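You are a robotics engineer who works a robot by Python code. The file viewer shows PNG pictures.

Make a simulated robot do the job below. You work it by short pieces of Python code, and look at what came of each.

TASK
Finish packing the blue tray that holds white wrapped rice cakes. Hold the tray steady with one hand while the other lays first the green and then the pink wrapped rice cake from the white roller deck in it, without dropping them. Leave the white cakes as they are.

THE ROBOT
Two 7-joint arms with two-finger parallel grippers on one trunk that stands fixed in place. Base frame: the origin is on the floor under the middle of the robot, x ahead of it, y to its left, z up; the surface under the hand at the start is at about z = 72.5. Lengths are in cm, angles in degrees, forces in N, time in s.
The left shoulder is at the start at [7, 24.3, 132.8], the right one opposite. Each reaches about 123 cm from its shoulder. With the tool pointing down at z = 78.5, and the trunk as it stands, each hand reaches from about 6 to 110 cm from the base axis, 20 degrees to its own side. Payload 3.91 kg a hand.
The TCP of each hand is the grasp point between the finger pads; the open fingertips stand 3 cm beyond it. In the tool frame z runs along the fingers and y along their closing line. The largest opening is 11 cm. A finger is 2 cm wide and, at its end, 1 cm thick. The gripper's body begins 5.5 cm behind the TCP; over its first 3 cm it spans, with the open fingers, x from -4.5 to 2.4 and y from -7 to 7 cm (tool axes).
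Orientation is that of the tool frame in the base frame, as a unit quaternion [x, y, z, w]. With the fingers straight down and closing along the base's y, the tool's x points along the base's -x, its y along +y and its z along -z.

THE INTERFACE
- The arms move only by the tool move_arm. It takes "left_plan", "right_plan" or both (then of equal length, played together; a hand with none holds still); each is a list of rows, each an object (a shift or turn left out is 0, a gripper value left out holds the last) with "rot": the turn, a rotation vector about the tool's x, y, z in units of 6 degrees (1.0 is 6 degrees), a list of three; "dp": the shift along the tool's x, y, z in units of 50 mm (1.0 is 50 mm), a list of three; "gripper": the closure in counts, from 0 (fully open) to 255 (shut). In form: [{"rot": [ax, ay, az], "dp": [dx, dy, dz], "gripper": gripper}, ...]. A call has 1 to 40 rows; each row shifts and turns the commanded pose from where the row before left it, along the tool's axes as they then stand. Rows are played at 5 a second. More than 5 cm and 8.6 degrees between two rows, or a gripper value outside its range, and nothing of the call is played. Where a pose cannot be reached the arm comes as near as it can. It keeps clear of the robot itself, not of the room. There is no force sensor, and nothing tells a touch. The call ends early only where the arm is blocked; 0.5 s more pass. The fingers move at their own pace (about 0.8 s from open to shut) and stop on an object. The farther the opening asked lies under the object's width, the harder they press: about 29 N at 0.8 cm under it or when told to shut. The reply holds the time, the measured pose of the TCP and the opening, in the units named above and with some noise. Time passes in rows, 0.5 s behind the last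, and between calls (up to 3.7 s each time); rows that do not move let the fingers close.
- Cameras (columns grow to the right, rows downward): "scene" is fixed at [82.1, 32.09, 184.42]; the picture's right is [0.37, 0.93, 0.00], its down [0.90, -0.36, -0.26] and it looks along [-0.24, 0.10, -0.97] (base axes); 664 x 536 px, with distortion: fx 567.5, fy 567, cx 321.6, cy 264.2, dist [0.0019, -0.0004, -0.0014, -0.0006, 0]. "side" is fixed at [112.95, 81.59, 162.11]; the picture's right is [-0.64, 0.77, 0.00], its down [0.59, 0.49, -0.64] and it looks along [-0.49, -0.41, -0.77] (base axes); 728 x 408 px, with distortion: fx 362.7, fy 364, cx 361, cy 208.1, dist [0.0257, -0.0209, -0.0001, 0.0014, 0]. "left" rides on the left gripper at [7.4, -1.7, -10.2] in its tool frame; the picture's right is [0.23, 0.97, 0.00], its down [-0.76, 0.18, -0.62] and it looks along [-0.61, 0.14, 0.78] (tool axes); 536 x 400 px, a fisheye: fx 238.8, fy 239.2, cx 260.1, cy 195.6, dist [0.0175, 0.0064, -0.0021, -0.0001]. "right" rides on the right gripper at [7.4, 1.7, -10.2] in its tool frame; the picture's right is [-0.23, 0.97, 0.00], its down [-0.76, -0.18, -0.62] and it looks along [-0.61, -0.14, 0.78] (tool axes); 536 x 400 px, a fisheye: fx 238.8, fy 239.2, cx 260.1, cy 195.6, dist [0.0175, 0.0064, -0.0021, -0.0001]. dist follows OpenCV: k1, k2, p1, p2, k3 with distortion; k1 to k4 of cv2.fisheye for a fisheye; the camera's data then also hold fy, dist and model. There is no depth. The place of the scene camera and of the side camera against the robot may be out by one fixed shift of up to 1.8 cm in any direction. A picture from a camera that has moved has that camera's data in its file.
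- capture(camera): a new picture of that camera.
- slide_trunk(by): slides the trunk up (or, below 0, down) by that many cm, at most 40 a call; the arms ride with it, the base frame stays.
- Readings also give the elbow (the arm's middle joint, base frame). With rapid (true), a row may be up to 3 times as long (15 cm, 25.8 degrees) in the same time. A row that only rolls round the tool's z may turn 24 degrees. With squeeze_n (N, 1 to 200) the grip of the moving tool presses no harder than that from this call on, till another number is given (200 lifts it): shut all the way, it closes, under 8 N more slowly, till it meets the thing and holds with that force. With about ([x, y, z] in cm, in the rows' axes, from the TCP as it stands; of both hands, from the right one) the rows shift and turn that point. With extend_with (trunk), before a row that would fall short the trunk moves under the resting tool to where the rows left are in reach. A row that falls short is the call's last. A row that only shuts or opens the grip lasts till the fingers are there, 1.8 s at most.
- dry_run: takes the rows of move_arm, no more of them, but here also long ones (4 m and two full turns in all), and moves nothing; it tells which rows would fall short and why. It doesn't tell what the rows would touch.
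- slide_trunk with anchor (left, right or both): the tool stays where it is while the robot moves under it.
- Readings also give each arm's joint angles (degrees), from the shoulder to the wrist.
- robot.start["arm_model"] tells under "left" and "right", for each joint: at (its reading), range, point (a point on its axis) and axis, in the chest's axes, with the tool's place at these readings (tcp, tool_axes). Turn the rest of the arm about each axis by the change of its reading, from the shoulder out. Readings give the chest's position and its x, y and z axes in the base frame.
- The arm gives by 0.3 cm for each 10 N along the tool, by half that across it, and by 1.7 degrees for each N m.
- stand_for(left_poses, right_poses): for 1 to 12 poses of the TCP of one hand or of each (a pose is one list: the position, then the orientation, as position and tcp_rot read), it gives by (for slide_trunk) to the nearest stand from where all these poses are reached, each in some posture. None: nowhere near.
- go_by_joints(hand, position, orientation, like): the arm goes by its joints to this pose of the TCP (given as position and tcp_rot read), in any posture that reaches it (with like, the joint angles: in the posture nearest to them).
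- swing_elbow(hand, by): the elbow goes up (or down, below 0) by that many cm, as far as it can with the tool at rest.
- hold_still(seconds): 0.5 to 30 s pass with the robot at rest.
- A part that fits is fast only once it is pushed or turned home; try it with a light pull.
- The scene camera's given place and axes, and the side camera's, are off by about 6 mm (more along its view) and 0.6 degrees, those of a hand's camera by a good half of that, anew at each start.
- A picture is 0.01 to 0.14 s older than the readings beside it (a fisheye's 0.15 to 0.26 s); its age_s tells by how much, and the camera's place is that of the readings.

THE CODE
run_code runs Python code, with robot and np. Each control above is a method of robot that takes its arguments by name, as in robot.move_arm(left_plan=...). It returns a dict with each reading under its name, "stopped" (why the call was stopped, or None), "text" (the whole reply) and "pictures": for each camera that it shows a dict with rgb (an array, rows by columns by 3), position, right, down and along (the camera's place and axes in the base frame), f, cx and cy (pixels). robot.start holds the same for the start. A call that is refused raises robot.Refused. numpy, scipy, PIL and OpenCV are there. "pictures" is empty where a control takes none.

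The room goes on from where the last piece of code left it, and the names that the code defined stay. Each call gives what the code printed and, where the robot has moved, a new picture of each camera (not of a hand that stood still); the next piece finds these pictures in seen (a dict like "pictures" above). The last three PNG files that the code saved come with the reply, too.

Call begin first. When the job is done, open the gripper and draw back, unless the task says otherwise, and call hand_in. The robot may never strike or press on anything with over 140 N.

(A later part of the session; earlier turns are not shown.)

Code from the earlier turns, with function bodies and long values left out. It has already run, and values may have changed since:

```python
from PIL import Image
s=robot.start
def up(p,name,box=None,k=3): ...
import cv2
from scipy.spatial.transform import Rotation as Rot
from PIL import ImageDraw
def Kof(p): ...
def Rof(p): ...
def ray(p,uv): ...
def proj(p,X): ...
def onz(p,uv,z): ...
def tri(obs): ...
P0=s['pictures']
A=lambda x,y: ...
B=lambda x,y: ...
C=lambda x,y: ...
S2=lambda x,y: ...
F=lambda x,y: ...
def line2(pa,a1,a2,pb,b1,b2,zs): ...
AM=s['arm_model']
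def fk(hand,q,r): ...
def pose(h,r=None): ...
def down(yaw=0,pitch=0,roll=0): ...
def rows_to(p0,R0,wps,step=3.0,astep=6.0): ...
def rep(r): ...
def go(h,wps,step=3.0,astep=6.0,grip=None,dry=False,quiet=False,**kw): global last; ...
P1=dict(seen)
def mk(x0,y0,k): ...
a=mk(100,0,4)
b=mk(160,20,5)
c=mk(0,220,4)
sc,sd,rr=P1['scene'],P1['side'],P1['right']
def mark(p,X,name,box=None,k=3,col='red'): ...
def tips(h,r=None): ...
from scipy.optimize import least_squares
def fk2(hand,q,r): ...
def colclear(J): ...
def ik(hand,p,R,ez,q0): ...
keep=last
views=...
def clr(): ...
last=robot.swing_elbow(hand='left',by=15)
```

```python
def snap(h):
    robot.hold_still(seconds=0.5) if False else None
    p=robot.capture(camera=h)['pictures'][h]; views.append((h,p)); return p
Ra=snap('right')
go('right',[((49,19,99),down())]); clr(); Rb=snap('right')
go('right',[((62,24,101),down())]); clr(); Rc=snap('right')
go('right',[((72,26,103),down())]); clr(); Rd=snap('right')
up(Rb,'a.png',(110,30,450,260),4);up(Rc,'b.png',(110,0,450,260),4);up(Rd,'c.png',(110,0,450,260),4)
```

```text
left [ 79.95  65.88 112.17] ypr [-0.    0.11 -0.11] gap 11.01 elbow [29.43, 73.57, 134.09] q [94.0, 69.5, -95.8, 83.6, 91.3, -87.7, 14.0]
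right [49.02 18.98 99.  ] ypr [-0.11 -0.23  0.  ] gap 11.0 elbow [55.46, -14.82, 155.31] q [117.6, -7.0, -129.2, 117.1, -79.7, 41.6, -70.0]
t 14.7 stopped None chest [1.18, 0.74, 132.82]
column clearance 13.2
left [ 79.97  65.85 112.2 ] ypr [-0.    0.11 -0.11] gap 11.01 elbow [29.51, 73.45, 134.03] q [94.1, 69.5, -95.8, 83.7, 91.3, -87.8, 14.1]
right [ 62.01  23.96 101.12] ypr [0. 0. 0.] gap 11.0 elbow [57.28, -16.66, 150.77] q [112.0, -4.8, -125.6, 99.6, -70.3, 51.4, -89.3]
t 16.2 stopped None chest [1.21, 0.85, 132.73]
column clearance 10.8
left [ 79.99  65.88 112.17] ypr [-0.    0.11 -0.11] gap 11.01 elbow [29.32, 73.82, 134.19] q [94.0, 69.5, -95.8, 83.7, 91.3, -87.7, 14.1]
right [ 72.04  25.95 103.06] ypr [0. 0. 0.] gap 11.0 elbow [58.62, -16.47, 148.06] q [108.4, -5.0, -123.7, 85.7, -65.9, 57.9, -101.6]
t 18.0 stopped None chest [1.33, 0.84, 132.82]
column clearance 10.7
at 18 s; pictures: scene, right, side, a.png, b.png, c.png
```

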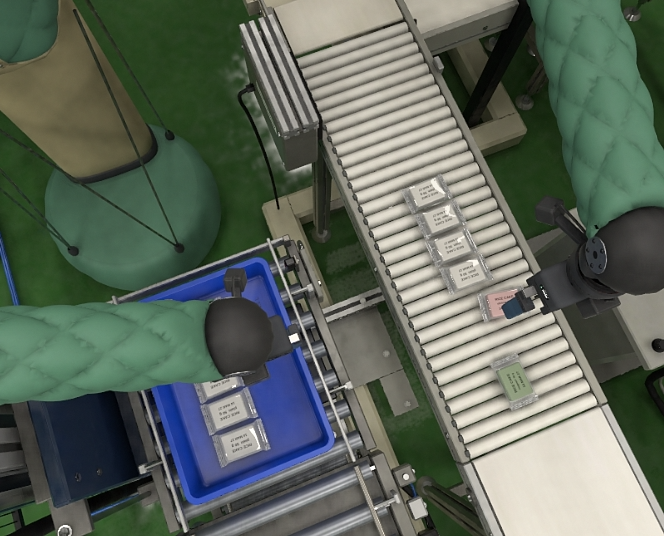

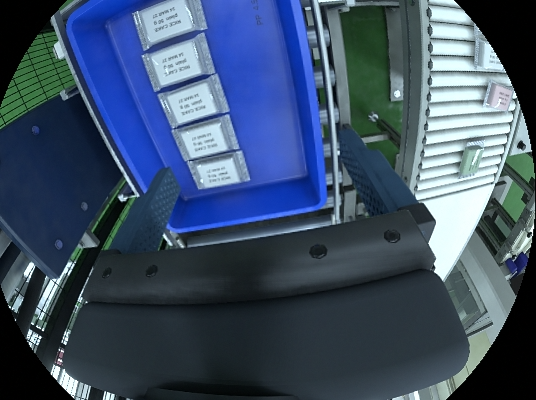

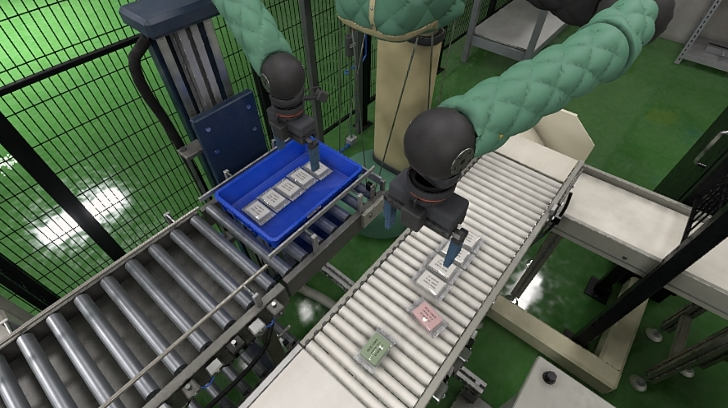

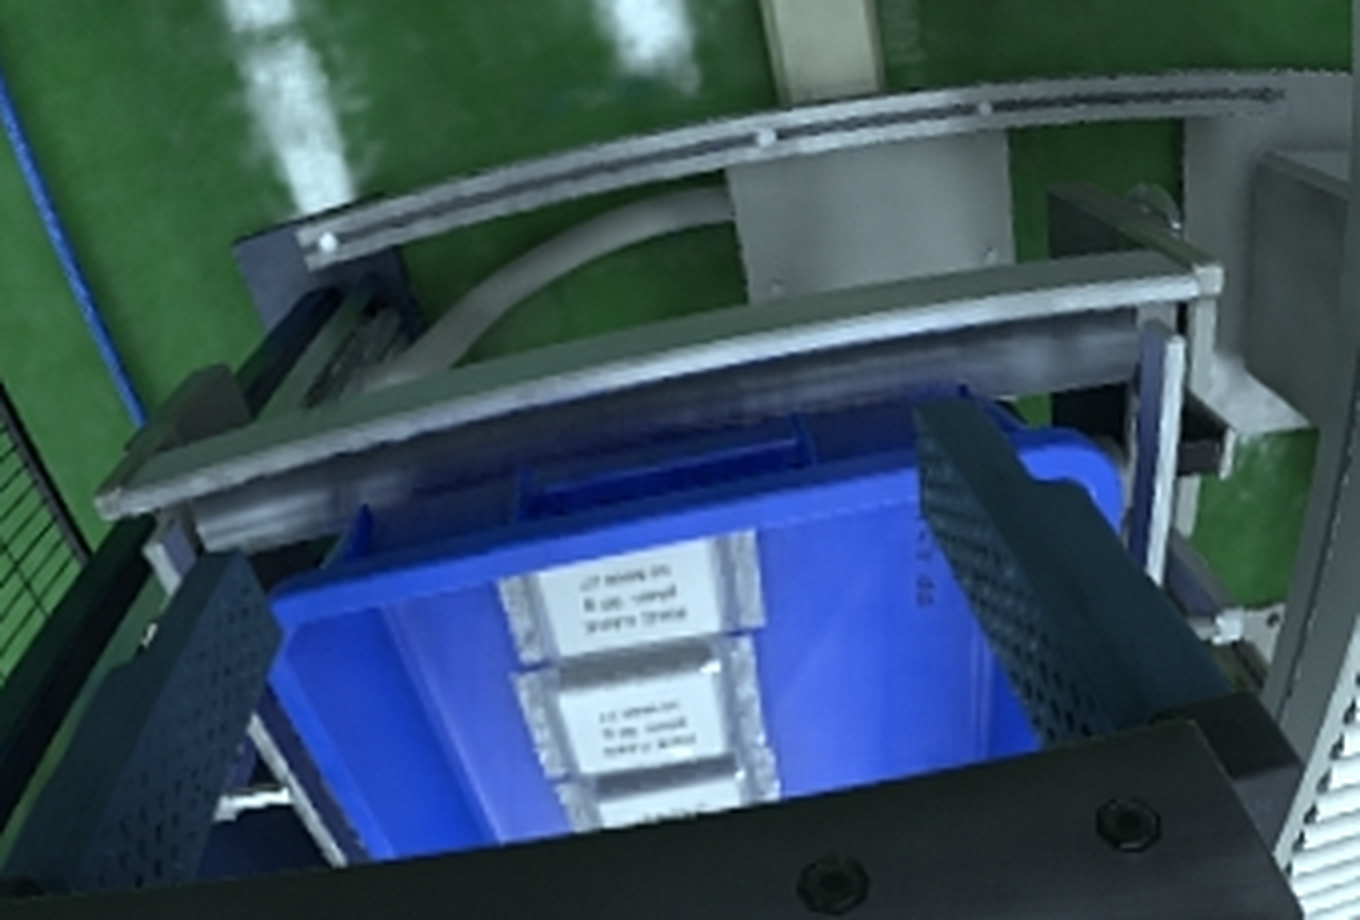

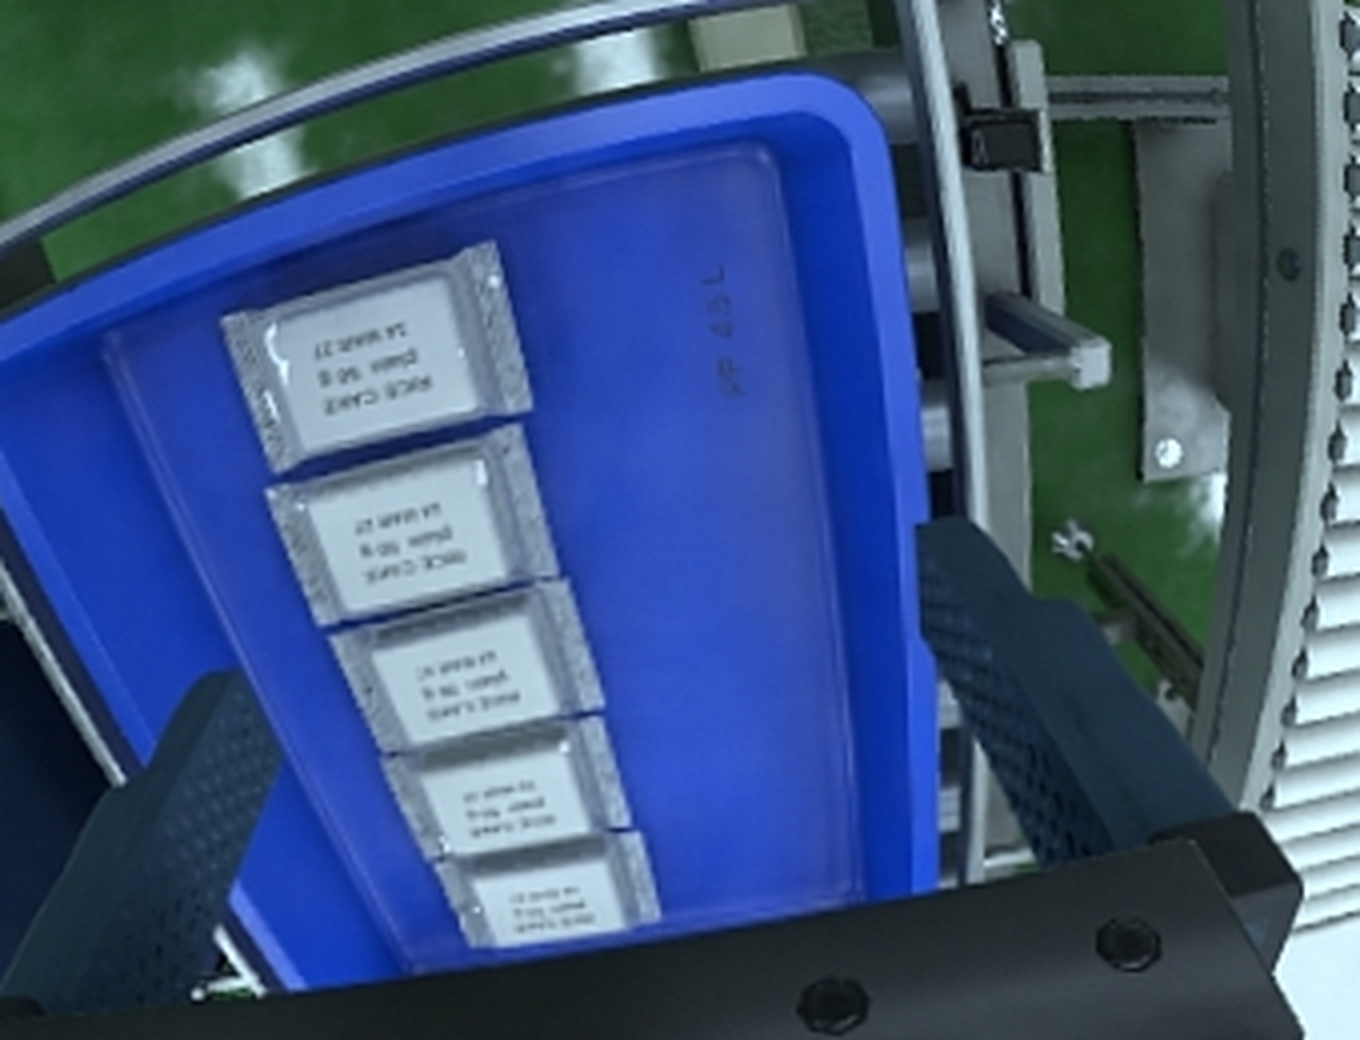

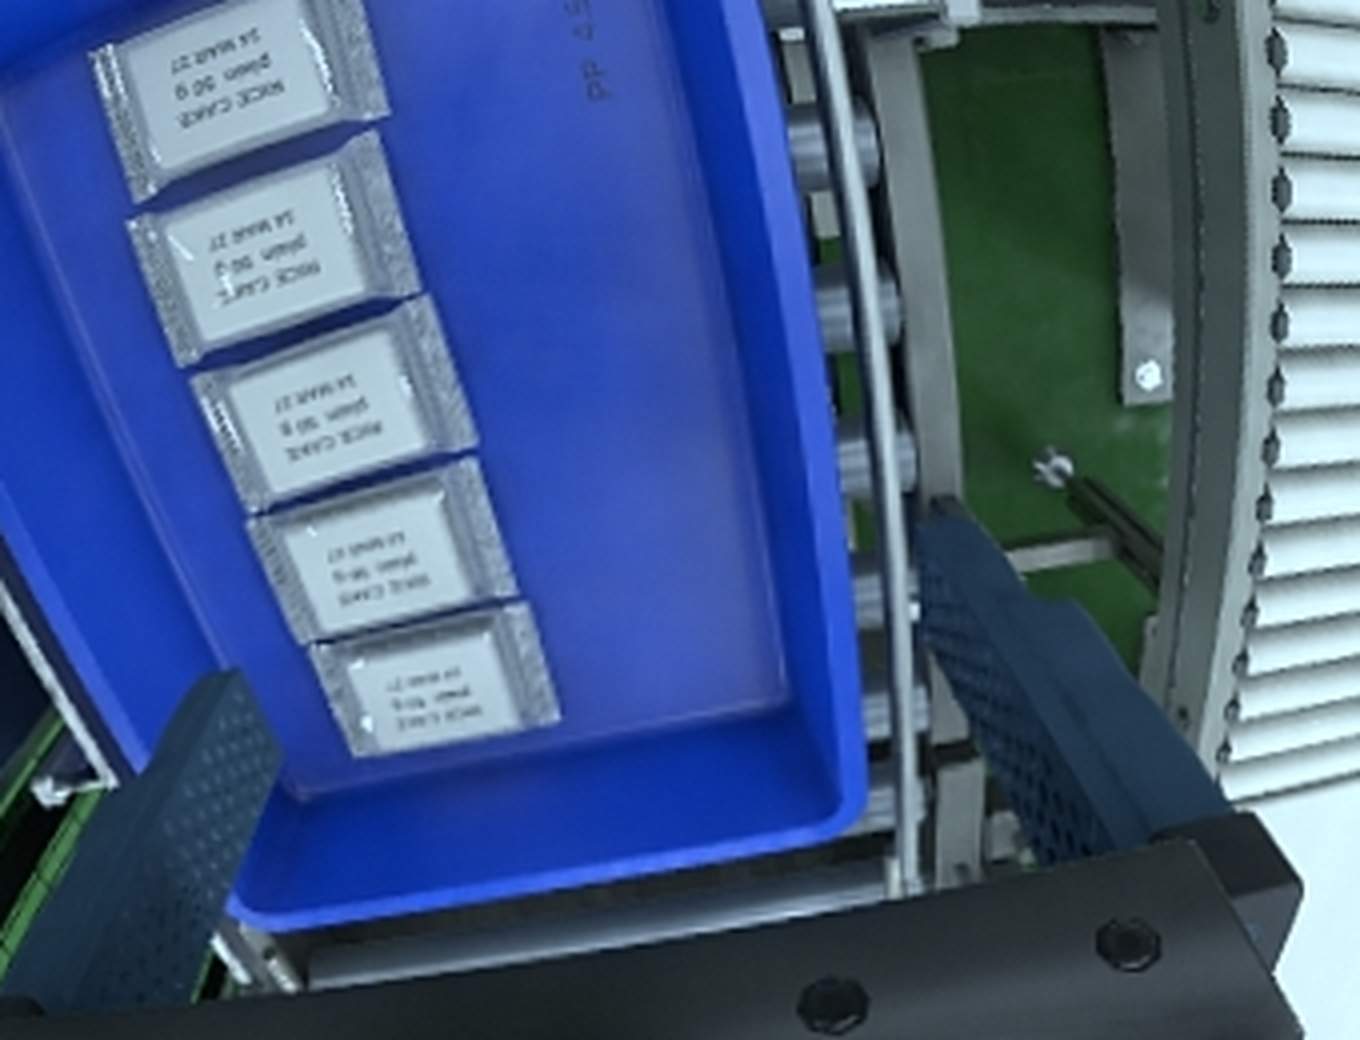

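```python
fb=mk(110,30,4);fc=mk(110,0,4)
R0=P0['right']
T2={
'w1 cLf':[(Rb,fb(764,625)),(Rc,fc(533,411)),(Rd,fc(389,116)),(rr,b(706,504))],
'w1 cLn':[(Rc,fc(495,241)),(rr,b(691,373))],
'w1 cRf':[(Rb,fb(524,668)),(Rc,fc(276,472)),(Rd,fc(137,203)),(rr,b(484,543))],
'w2 cLn':[(Rb,fb(752,635)),(Rc,fc(523,423)),(Rd,fc(377,131))],
'w3 cLf':[(Rc,fc(606,710)),(Rd,fc(480,447)),(rr,b(733,744))],
'w4 cLf':[(Rc,fc(634,826)),(Rd,fc(521,596))],
'w5 cLf':[(Rc,fc(661,919)),(Rd,fc(562,720)),(rr,b(756,940))],
'PP':[(Rb,fb(925,602)),(Rc,fc(736,388)),(Rd,fc(598,93))],
'w1 text':[(Rb,fb(632,598)),(Rc,fc(368,369)),(Rd,fc(224,78))],
'w3 text':[(Rc,fc(463,686)),(Rd,fc(324,418)),(rr,b(636,724))],
'floor fl':[(Rc,fc(858,897)),(Rd,fc(784,704)),(rr,b(927,917))],
'floor fr':[(Rc,fc(412,968)),(Rd,fc(300,797)),(rr,b(523,993))],
'barL':[(Rb,fb(1208,279)),(rr,b(1077,183))],
'barR':[(Rb,fb(110,502)),(rr,b(120,369))],
'postL':[(Rb,fb(1228,624)),(Rc,fc(1093,361)),(rr,b(1132,490))],
}
for k,o in T2.items():
    X,e=tri(o);print(k,X,np.array(e))
go('right',[((62,22,104),down()),((52,19,102),down(-45)),((53.5,19,99),down(-90))]); clr(); Re=snap('right')
go('left',[((76,69,100),down())]);La=snap('left')
go('left',[((89,66,96),down())]);Lb=snap('left')
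up(La,'a.png',(110,0,450,260),4);up(Lb,'b.png',(110,0,450,260),4);up(Re,'c.png',(110,0,450,260),4)
```

```text
w1 cLf [62.37 21.9  82.17] [0.17 0.07 0.05 0.15]
w1 cLn [57.07 22.1  81.63] [0.04 0.04]
w1 cRf [62.09 13.15 82.28] [0.16 0.11 0.04 0.23]
w2 cLn [62.69 21.5  82.28] [0.09 0.03 0.11]
w3 cLf [73.87 21.47 81.92] [0.16 0.06 0.12]
w4 cLf [79.52 21.39 82.29] [0.02 0.02]
w5 cLf [85.57 21.32 81.81] [0.05 0.06 0.07]
PP [63.32 28.17 81.38] [0.04 0.07 0.1 ]
w1 text [59.51 17.72 83.25] [0.14 0.07 0.07]
w3 text [70.87 17.25 83.57] [0.07 0.1  0.11]
floor fl [87.1  30.32 81.09] [0.05 0.17 0.19]
floor fr [86.87  8.92 81.41] [0.08 0.1  0.06]
barL [51.16 36.97 84.34] [0.15 0.15]
barR [51.38  1.65 83.06] [0.05 0.05]
postL [62.41 37.76 86.78] [0.13 0.05 0.17]
left [ 80.    65.87 112.17] ypr [-0.    0.11 -0.11] gap 11.01 elbow [29.62, 73.64, 133.96] q [93.9, 69.4, -95.7, 83.5, 91.3, -87.8, 14.1]
right [53.44 19.04 98.89] ypr [-90.32   0.08  -0.08] gap 11.0 elbow [55.5, -15.55, 155.53] q [117.5, -6.4, -131.0, 112.7, -74.7, 41.1, 12.2]
t 22.5 stopped None chest [1.28, 0.76, 132.77]
column clearance 11.5
left [ 75.95  68.87 100.05] ypr [0.   0.   0.34] gap 11.01 elbow [26.46, 74.96, 131.12] q [85.3, 72.7, -97.8, 84.7, 89.0, -77.3, 12.3]
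right [53.43 19.01 98.85] ypr [-90.24   0.08  -0.08] gap 11.0 elbow [55.35, -15.32, 155.36] q [117.4, -6.5, -131.2, 112.7, -74.9, 41.0, 12.2]
t 24.0 stopped None chest [1.18, 0.87, 132.9]
left [89.06 66.12 96.12] ypr [ 0.11 -0.11 -0.11] gap 11.01 elbow [39.04, 67.54, 128.5] q [82.8, 57.0, -97.5, 64.0, 92.2, -75.2, 7.0]
right [53.43 19.02 98.86] ypr [-90.24  -0.08  -0.08] gap 11.0 elbow [55.35, -15.32, 155.36] q [117.4, -6.4, -130.9, 112.9, -75.2, 41.3, 12.6]
t 25.5 stopped None chest [1.41, 0.76, 132.86]
at 25 s; pictures: scene, right, left, side, a.png, b.png, c.png
```

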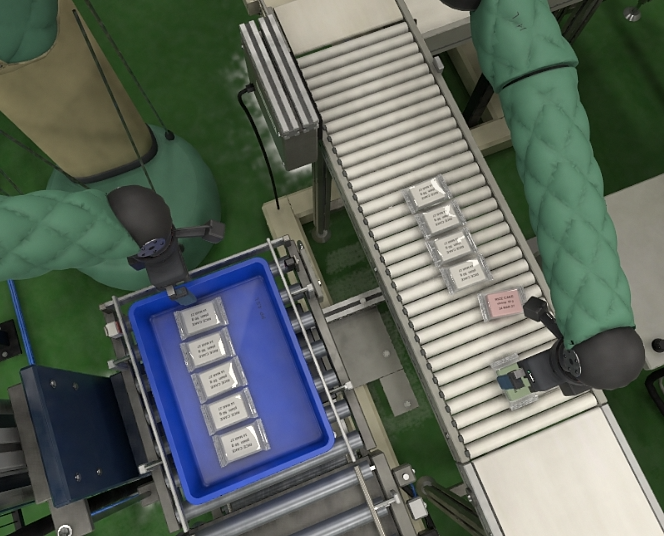

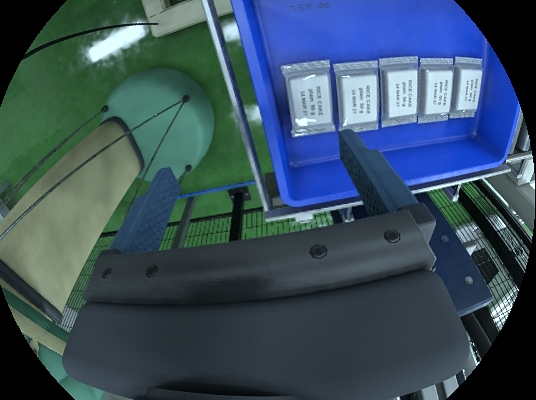

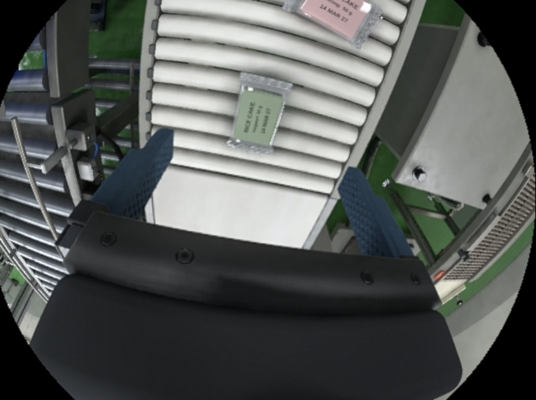

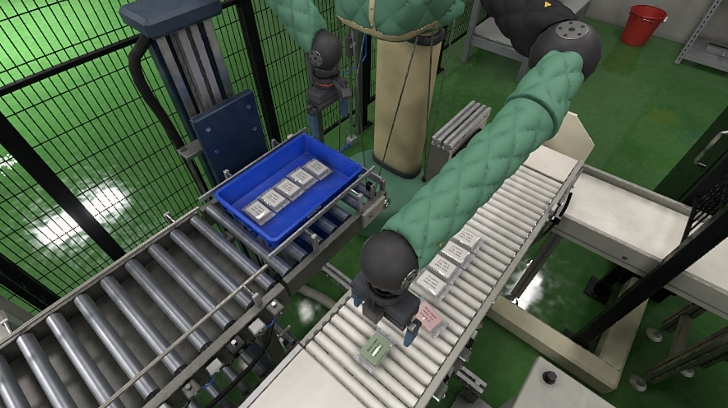

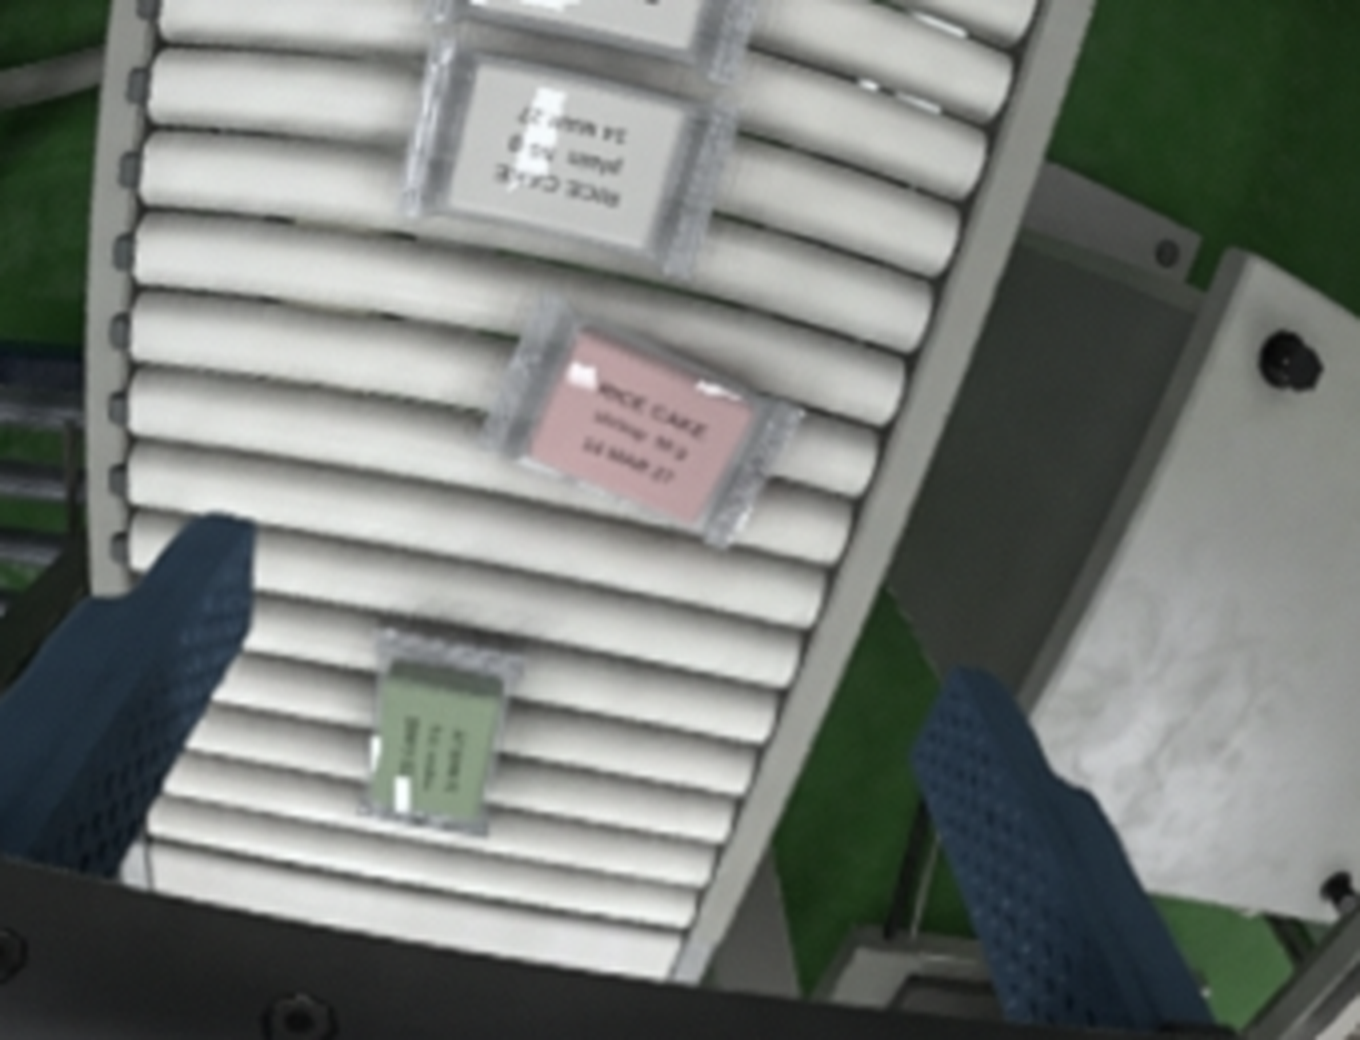

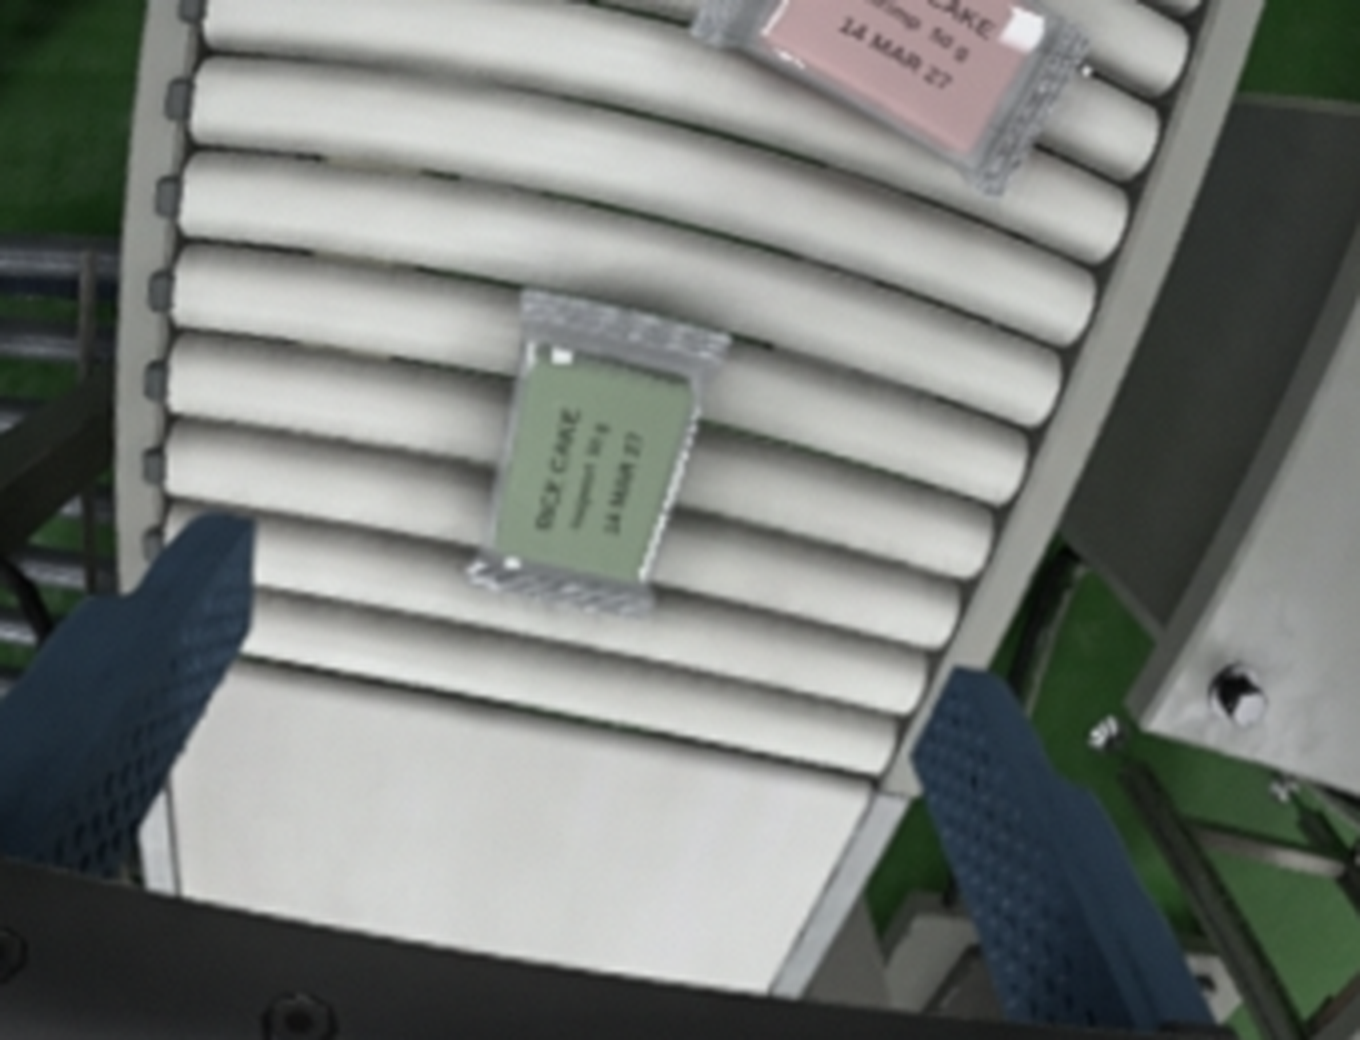

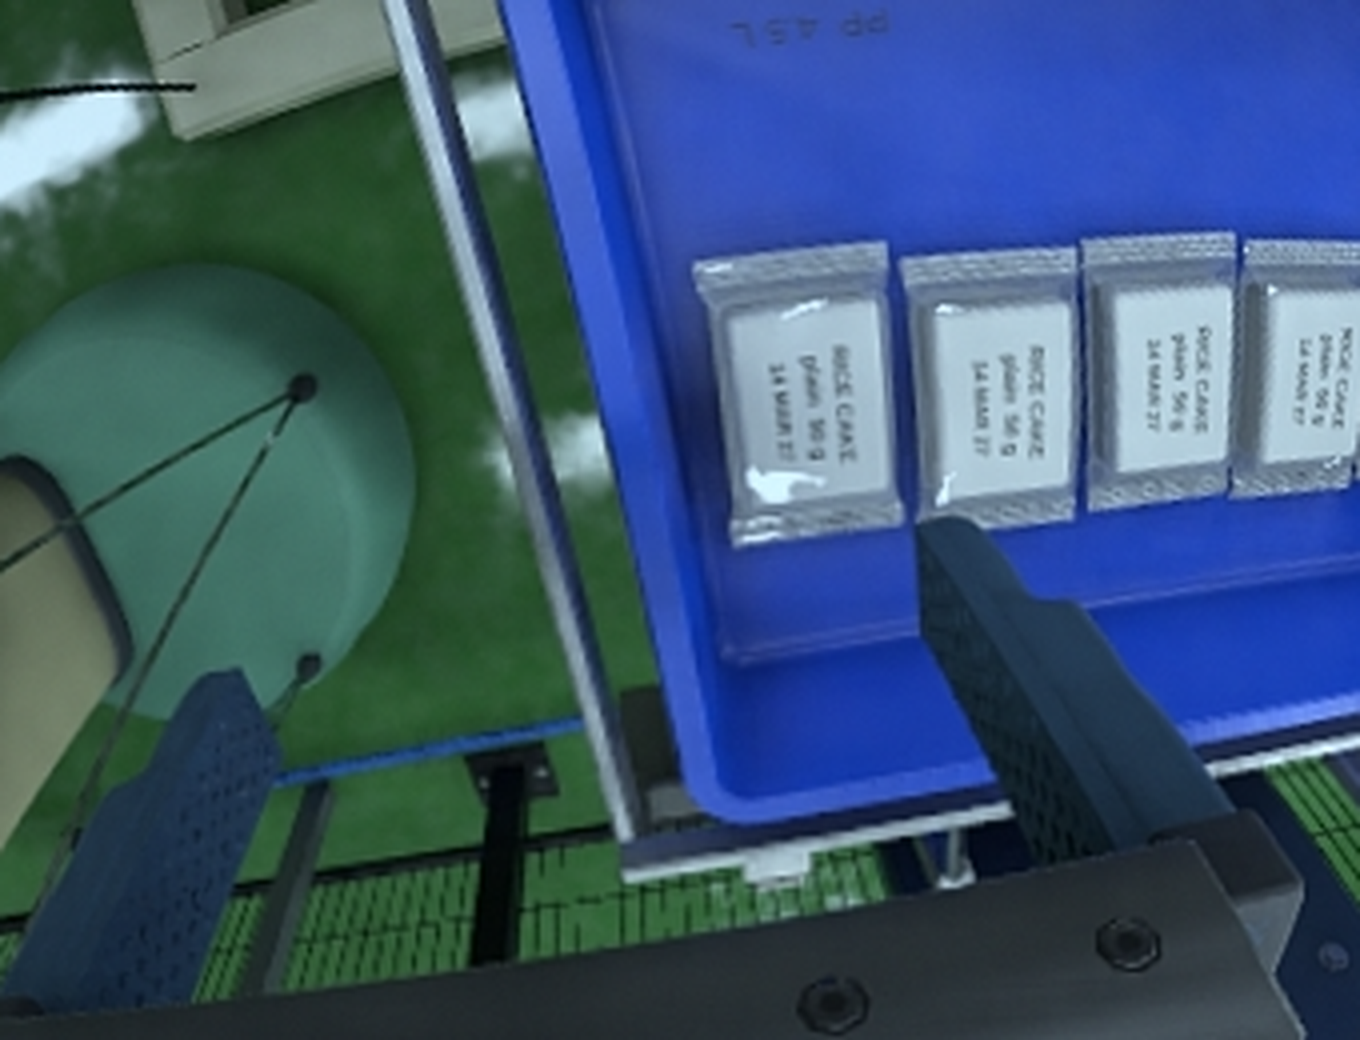

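```python
L1=P1['left'];L0=P0['left']
for n,p in views: p['cam']=n
for n,p in P1.items(): p['cam']=n
for n,p in P0.items(): p['cam']=n
S0,D0=P0['scene'],P0['side']
OB={k:list(v) for k,v in T2.items()}
def add(k,*o): OB.setdefault(k,[]).extend(o)
add('w1 cLf',(Re,fc(886,242)),(sc,c(914,416)),(sd,a(886,719)))
add('w1 cLn',(Re,fc(694,262)),(sc,c(881,308)),(sd,a(931,683)))
add('w1 cRf',(Re,fc(902,524)),(sc,c(729,482)))
add('w2 cLn',(Re,fc(902,258)),(sc,c(908,424)))
add('w3 cLf',(Re,fc(1234,232)),(sc,c(990,662)),(sd,a(771,802)))
add('w5 cLf',(sc,c(1081,914)),(sd,a(645,902)))
add('PP',(Re,fc(878,22)),(sc,c(1050,388)))
add('w1 text',(Re,fc(812,408)),(sc,c(803,389)),(sd,a(868,667)),(L0,F(201,290)))
add('w3 text',(Re,fc(1178,385)),(sc,c(870,638)),(sd,a(752,748)))
add('floor nr',(Re,fc(735,662)),(sc,c(607,391)),(sd,a(828,615)),(Rc,fc(108,340)))
add('barL',(sc,c(1145,70)));add('barR',(sc,c(408,349)))
add('postL',(sc,c(1238,268)),(sd,a(1041,779)))
add('rodLn',(sc,c(1074,76)),(rr,b(1033,210)),(sd,a(1097,668)),(Rb,fb(1174,338)))
for k,la,lb,l1,s_,d_ in [('g n-',(378,627),(523,291),(597,270),(458,748),(766,865)),('g n+',(526,657),(733,338),(672,283),(548,708),(828,916)),
 ('g f-',(362,815),(466,577),(580,375),(532,913),(678,966)),('g f+',(486,836),(649,617),(648,387),(622,872),(742,1022)),
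 ('g text',(433,757),(589,477),(623,337),(545,810),(752,938)),
 ('p n-',(541,293),None,(688,112),(412,503),(912,760)),('p n+',(805,410),(1092,38),(803,168),(574,476),(1011,853)),
 ('p f-',(480,443),(693,35),(657,176),(440,602),(863,805)),('p f+',(724,547),(1000,196),(777,228),(594,570),(961,904)),
 ('p text',(641,435),(912,18),(734,173),(510,534),(935,824)),('w4 text',(565,154),None,(703,48),(378,432),(945,712))]:
    add(k,(La,fc(*la)),(L1,F(*l1)),(S0,B(*s_)),(D0,C(*d_)))
    if lb: add(k,(Lb,fc(*lb)))
add('p text',(L0,F(697,514)))
add('deck fL',(La,fc(697,935)),(Lb,fc(874,788)),(L1,F(745,457)),(S0,B(836,896)))
add('deck fR',(L1,F(453,401)),(S0,B(385,1086)),(D0,C(503,937)))
add('w5 cLf',(L1,F(117,213)));add('rodLf',(L1,F(202,320)),(S0,A(960,842)),(D0,C(382,615)))
CAMS=['scene','side','left','right']
def corr(p,x):
    Rm=Rof(p); q=dict(p)
    q['position']=np.array(p['position'])+Rm.T@x[:3]
    Rn=Rot.from_rotvec(np.radians(x[3:6])).as_matrix().T@Rm
    q['right'],q['down'],q['along']=Rn; return q
def toolcam(h):
    p=dict(P0[h]); t,R=pose(h,s)
    p['position']=R.inv().apply(p['position']-t)
    for k in('right','down','along'): p[k]=R.inv().apply(p[k])
    return p
TC={h:toolcam(h) for h in('left','right')}; print(TC['left']['position'],TC['right']['position'])
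tipobs=[('right',1,1,(916,524)),('right',-1,1,(920,635)),('right',1,-1,(241,670)),('right',-1,-1,(282,758)),
 ('left',1,-1,(254,518)),('left',-1,-1,(253,622)),('left',1,1,(956,668)),('left',-1,1,(912,753))]
def BA():
    global CX,PT
    keys=list(OB); X0=np.array([tri(OB[k])[0] for k in keys])
    def res(v):
        cx={n:v[6*i:6*i+6] for i,n in enumerate(CAMS)}; tp=v[24:27]; X=v[27:].reshape(-1,3); out=[]; cache={}
        for k,Xk in zip(keys,X):
            for p,uv in OB[k]:
                if id(p) not in cache: cache[id(p)]=corr(p,cx[p['cam']])
                out+=list((proj(cache[id(p)],Xk)[0]-uv)/0.8)
        for h,sx,sy,uv in tipobs:
            out+=list((proj(corr(TC[h],cx[h]),[sx*tp[0],sy*tp[1],tp[2]])[0]-fc(*uv))/1.5)
        out+=list((tp-[1,5.5,3])/[.15,.3,.1])
        for n in CAMS: out+=list(cx[n]/([1.2]*3+[.5]*3 if n in('scene','side') else [.25]*3+[.3]*3))
        return np.array(out)
    o=least_squares(res,np.r_[np.zeros(24),1,5.5,3,X0.ravel()],loss='soft_l1',max_nfev=25)
    CX={n:o.x[6*i:6*i+6] for i,n in enumerate(CAMS)}; PT=dict(zip(keys,o.x[27:].reshape(-1,3)))
    print('rms',np.sqrt(np.mean(o.fun**2)),'tip',o.x[24:27]); 
    for n in CAMS: print(n,CX[n])
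    for k in keys: print(k,PT[k],np.array([np.linalg.norm(proj(corr(p,CX[p['cam']]),PT[k])[0]-uv) for p,uv in OB[k]]).round(1))
BA()
```

```text
[  7.39  -1.55 -10.24] [  7.45   1.81 -10.06]
rms 0.6822854064792496 tip [0.95 5.61 2.98]
scene [ 0.45  0.44  0.63 -0.62 -0.09 -0.04]
side [-0.54  0.33  0.9  -0.15 -0.05 -0.  ]
left [-0.16 -0.07  0.36  0.04 -0.35  0.23]
right [ 0.18  0.05 -0.16  0.05  0.19  0.36]
w1 cLf [62.33 22.3  82.52] [0.6 0.3 0.2 0.8 0.4 0.3 0.8]
w1 cLn [57.03 22.55 82.36] [0.4 0.5 0.9 0.4 1. ]
w1 cRf [62.02 13.6  82.44] [0.8 0.4 0.  1.3 1.1 0.1]
w2 cLn [62.67 21.85 82.55] [0.6 0.4 0.4 0.7 0.7]
w3 cLf [73.65 21.83 82.5 ] [0.8 0.8 0.6 0.7 0.7 1. ]
w4 cLf [79.52 21.71 82.4 ] [0. 0.]
w5 cLf [85.03 21.76 82.57] [0.4 0.4 0.8 0.3 0.3 0.5]
PP [63.32 28.46 81.72] [0.4 0.9 0.3 0.8 1. ]
w1 text [59.49 18.1  83.33] [0.4 0.8 0.4 0.6 0.2 0.4 1.6]
w3 text [70.97 17.41 83.39] [0.1 0.4 1.5 0.9 0.4 0.4]
floor fl [87.17 30.62 81.32] [0.1 0.6 0.9]
floor fr [86.87  9.21 81.44] [0.5 0.3 0.5]
barL [51.36 37.61 84.14] [0.9 0.6 0.6]
barR [51.26  2.23 83.4 ] [0.1 0.3 0.4]
postL [62.36 37.99 87.26] [0.7 0.4 0.6 0.3 0.3]
floor nr [55.94  9.56 81.86] [0.6 0.6 1.1 0.3]
rodLn [51.59 34.37 87.56] [0.2 0.8 0.6 0.9]
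g n- [86.11 63.12 81.11] [0.6 1.  1.1 1.1 0.5]
g n+ [86.06 68.44 81.27] [0.3 0.9 0.7 0.6 0.9]
g f- [94.61 63.12 81.27] [0.5 0.4 1.1 0.5 1.6]
g f+ [94.56 68.32 81.37] [0.4 1.  0.9 0.7 0.8]
g text [90.47 65.75 82.07] [0.2 0.1 0.2 0.3 0.1]
p n- [73.82 66.52 81.09] [0.5 1.2 1.1 0.6]
p n+ [75.44 75.01 81.37] [0.7 1.5 0.7 0.4 0.1]
p f- [78.83 65.64 81.03] [0.6 0.7 0.9 0.8 0.4]
p f+ [80.38 74.02 81.31] [1.2 2.3 0.9 1.6 0.1]
p text [77.09 70.3  82.13] [0.6 0.4 0.2 0.5 0.9 2.1]
w4 text [69.61 66.37 81.65] [0.4 0.4 0.4 0.6]
deck fL [99.98 78.33 79.9 ] [2.4 0.8 0.5 0.7]
deck fR [99.85 53.07 79.84] [0.8 0.6 0.8]
rodLf [91.62 34.24 87.44] [0.6 0.3 1.2]
at 25 s; pictures: none, as the robot has not moved
```

```python
def cc(p,n=None): return corr(p,CX[n or p['cam']])
def ortho(p,xr,yr,z,k=30,grid=1,n=None):
    q=cc(p,n); xs=np.arange(xr[0],xr[1],1/k); ys=np.arange(yr[0],yr[1],1/k)
    Yg,Xg=np.meshgrid(ys,xs); uv=proj(q,np.c_[Xg.ravel(),Yg.ravel(),np.full(Xg.size,z)]).astype(np.float32)
    im=Image.fromarray(cv2.remap(p['rgb'],uv[:,0].reshape(Xg.shape),uv[:,1].reshape(Xg.shape),cv2.INTER_CUBIC)); d=ImageDraw.Draw(im)
    for x in range(int(np.ceil(xr[0])),int(xr[1])+1):
        if x%2==0: d.text((0,(x-xr[0])*k-5),str(x),fill='yellow')
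        for y in range(int(np.ceil(yr[0])),int(yr[1])+1):
            u,v=(y-yr[0])*k,(x-xr[0])*k; d.ellipse([u-1,v-1,u+1,v+1],fill='red')
    for y in range(int(np.ceil(yr[0])),int(yr[1])+1):
        if y%2==0: d.text(((y-yr[0])*k-5,0),str(y),fill='yellow')
    return im
def stack(ims,name,ax=0): Image.fromarray(np.concatenate([np.array(i) for i in ims],ax)).save(name)
stack([ortho(p,(49,59),(5,36),88,35) for p in(Rb,Rc,Re,sc)],'a.png')
stack([ortho(p,(52,91),(26,37),88,28) for p in(Rc,Rd,sc,sd)],'b.png',1)
```

```text
at 25 s; pictures: a.png, b.png
```

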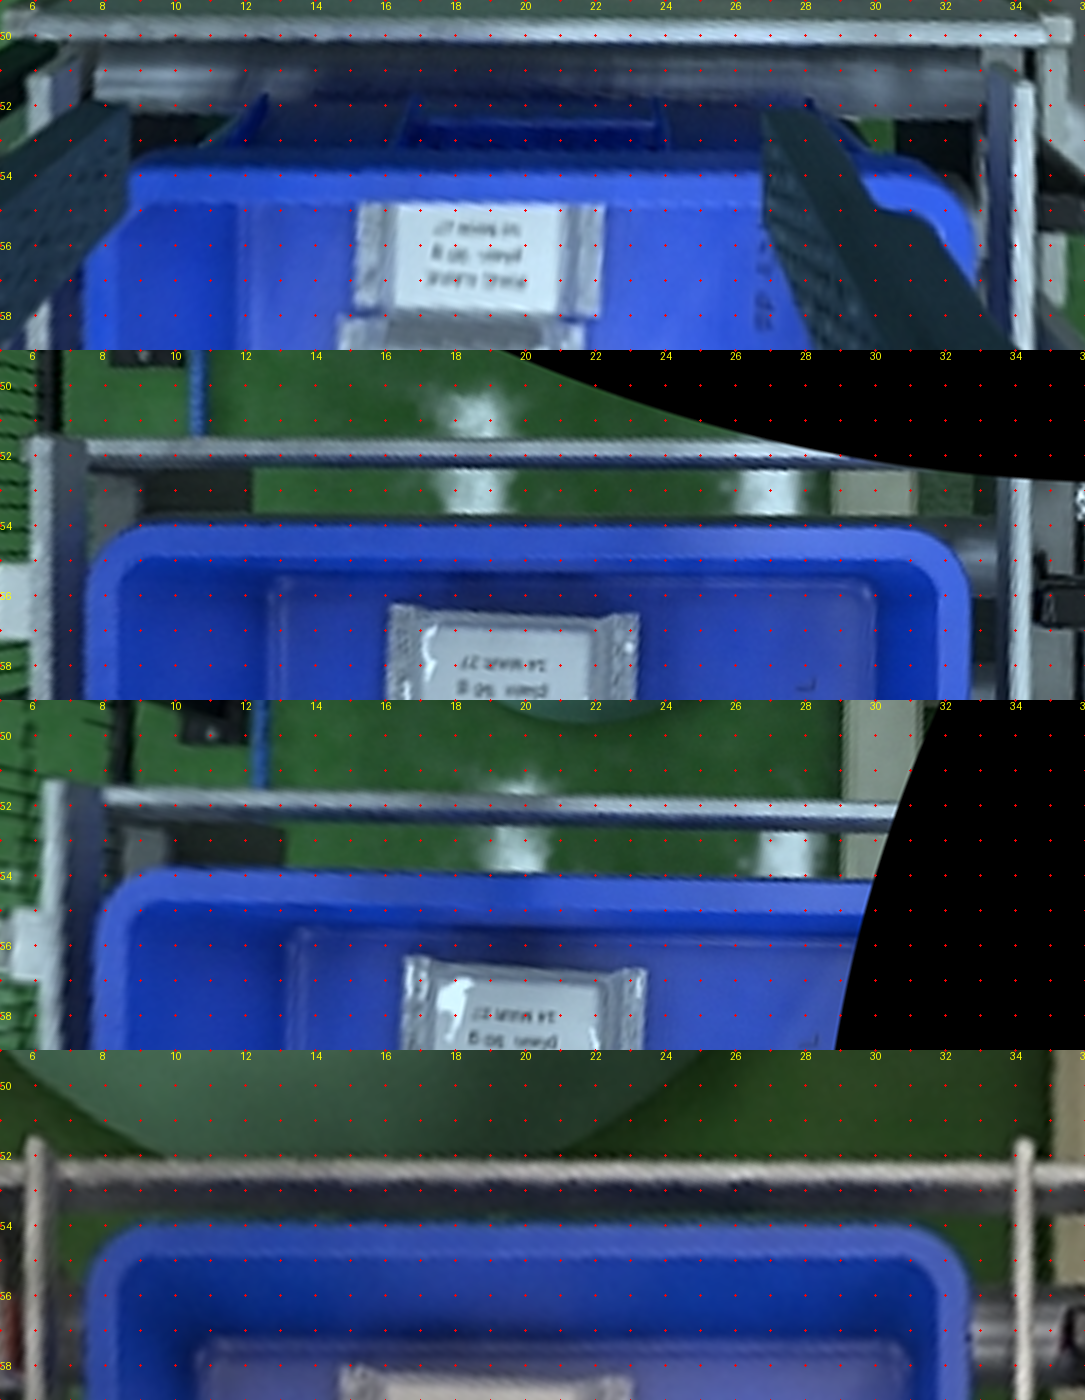

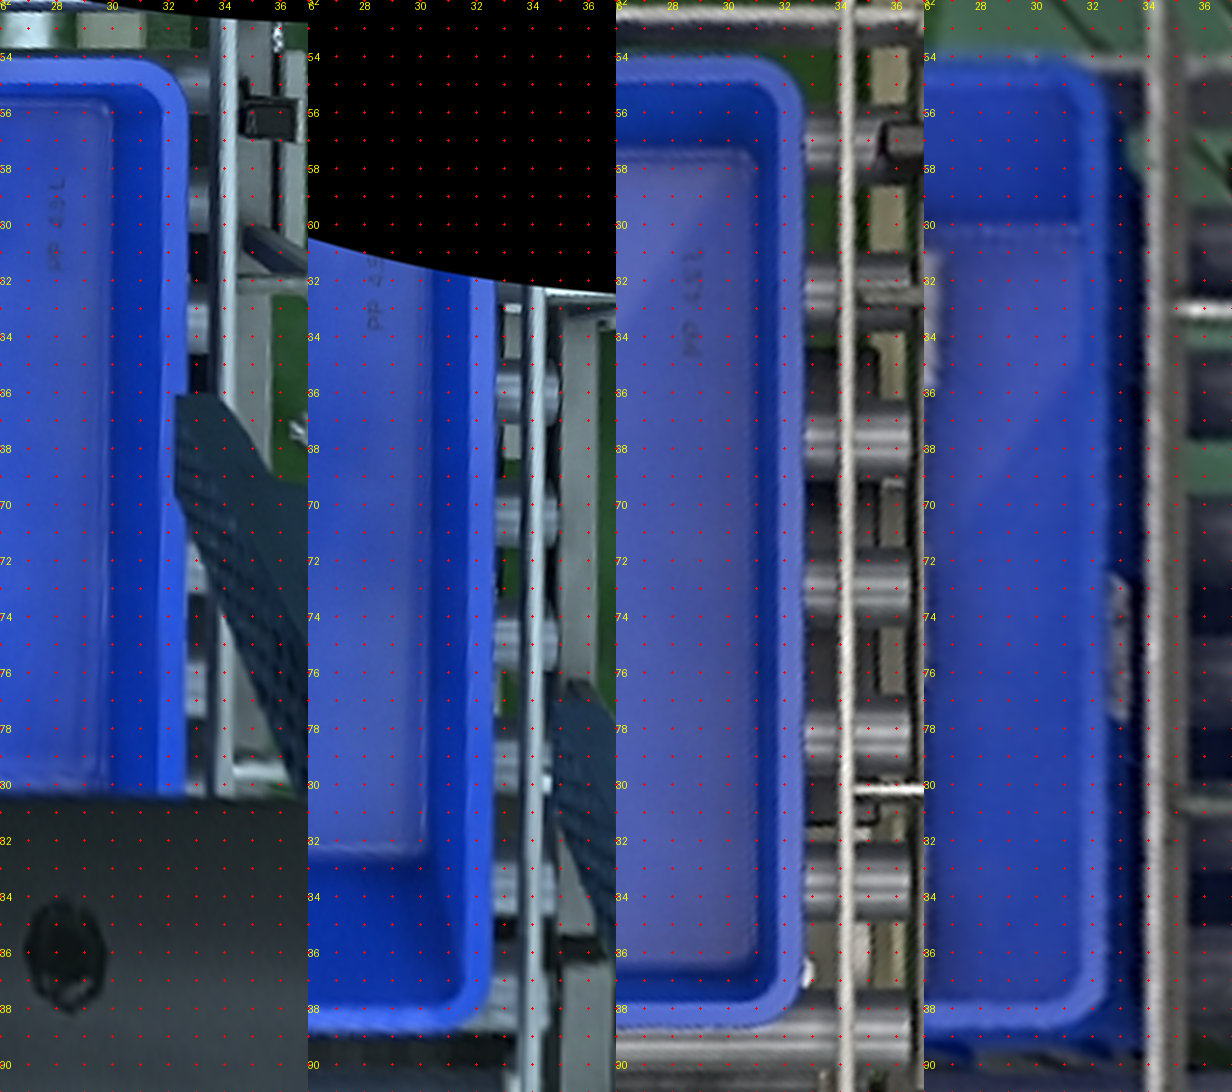

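```python
cnt=lambda g:int(round(255*(1-g/11.0)))
RH=Rot.from_euler('y',-8,degrees=True)*down(-90)
PH=np.array([54.35,19.0,88.1]); zH=RH.apply([0,0,1])
go('right',[(PH-9*zH,RH)],grip=cnt(3.6),step=2); clr()
go('right',[(PH-4.5*zH,RH)],step=1.5); clr()
Rf=snap('right')
def tipsm(h,r=None,zs=(3,)):
    r=r or last; p,R=pose(h,r); g=r[h+'_finger_gap']/2
    return np.array([p+R.apply([x,sg*y,z]) for sg in(-1,1) for x in(-1,1) for y in(g,g+1) for z in zs])
rimpts=np.array([[x,y,87.9] for x in(53.95,54.85) for y in range(10,31,2)])
mark(cc(Rf,'right'),np.r_[rimpts,tipsm('right')],'a.png',(110,0,450,260),4)
```

```text
left [89.08 66.13 96.12] ypr [ 0.23 -0.23 -0.12] gap 11.01 elbow [39.41, 67.67, 128.65] q [83.8, 56.9, -99.4, 63.8, 93.1, -74.6, 6.9]
right [53.18 19.1  96.95] ypr [-89.9    0.24   8.19] gap 3.61 elbow [56.17, -14.76, 153.45] q [115.2, -7.2, -130.6, 115.0, -91.8, 44.3, 26.9]
t 27.0 stopped None chest [1.33, 0.75, 132.84]
column clearance 11.1
left [89.04 66.11 96.1 ] ypr [ 0.23 -0.23 -0.12] gap 11.01 elbow [39.03, 67.59, 128.64] q [83.8, 57.0, -99.4, 64.0, 93.1, -74.6, 7.0]
right [53.78 19.07 92.63] ypr [-89.91   0.16   7.78] gap 3.61 elbow [58.54, -16.66, 146.9] q [107.8, -5.2, -129.9, 112.6, -97.6, 48.6, 27.2]
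t 28.1 stopped None chest [1.39, 0.72, 132.76]
column clearance 6.2
at 28 s; pictures: scene, right, side, a.png
```

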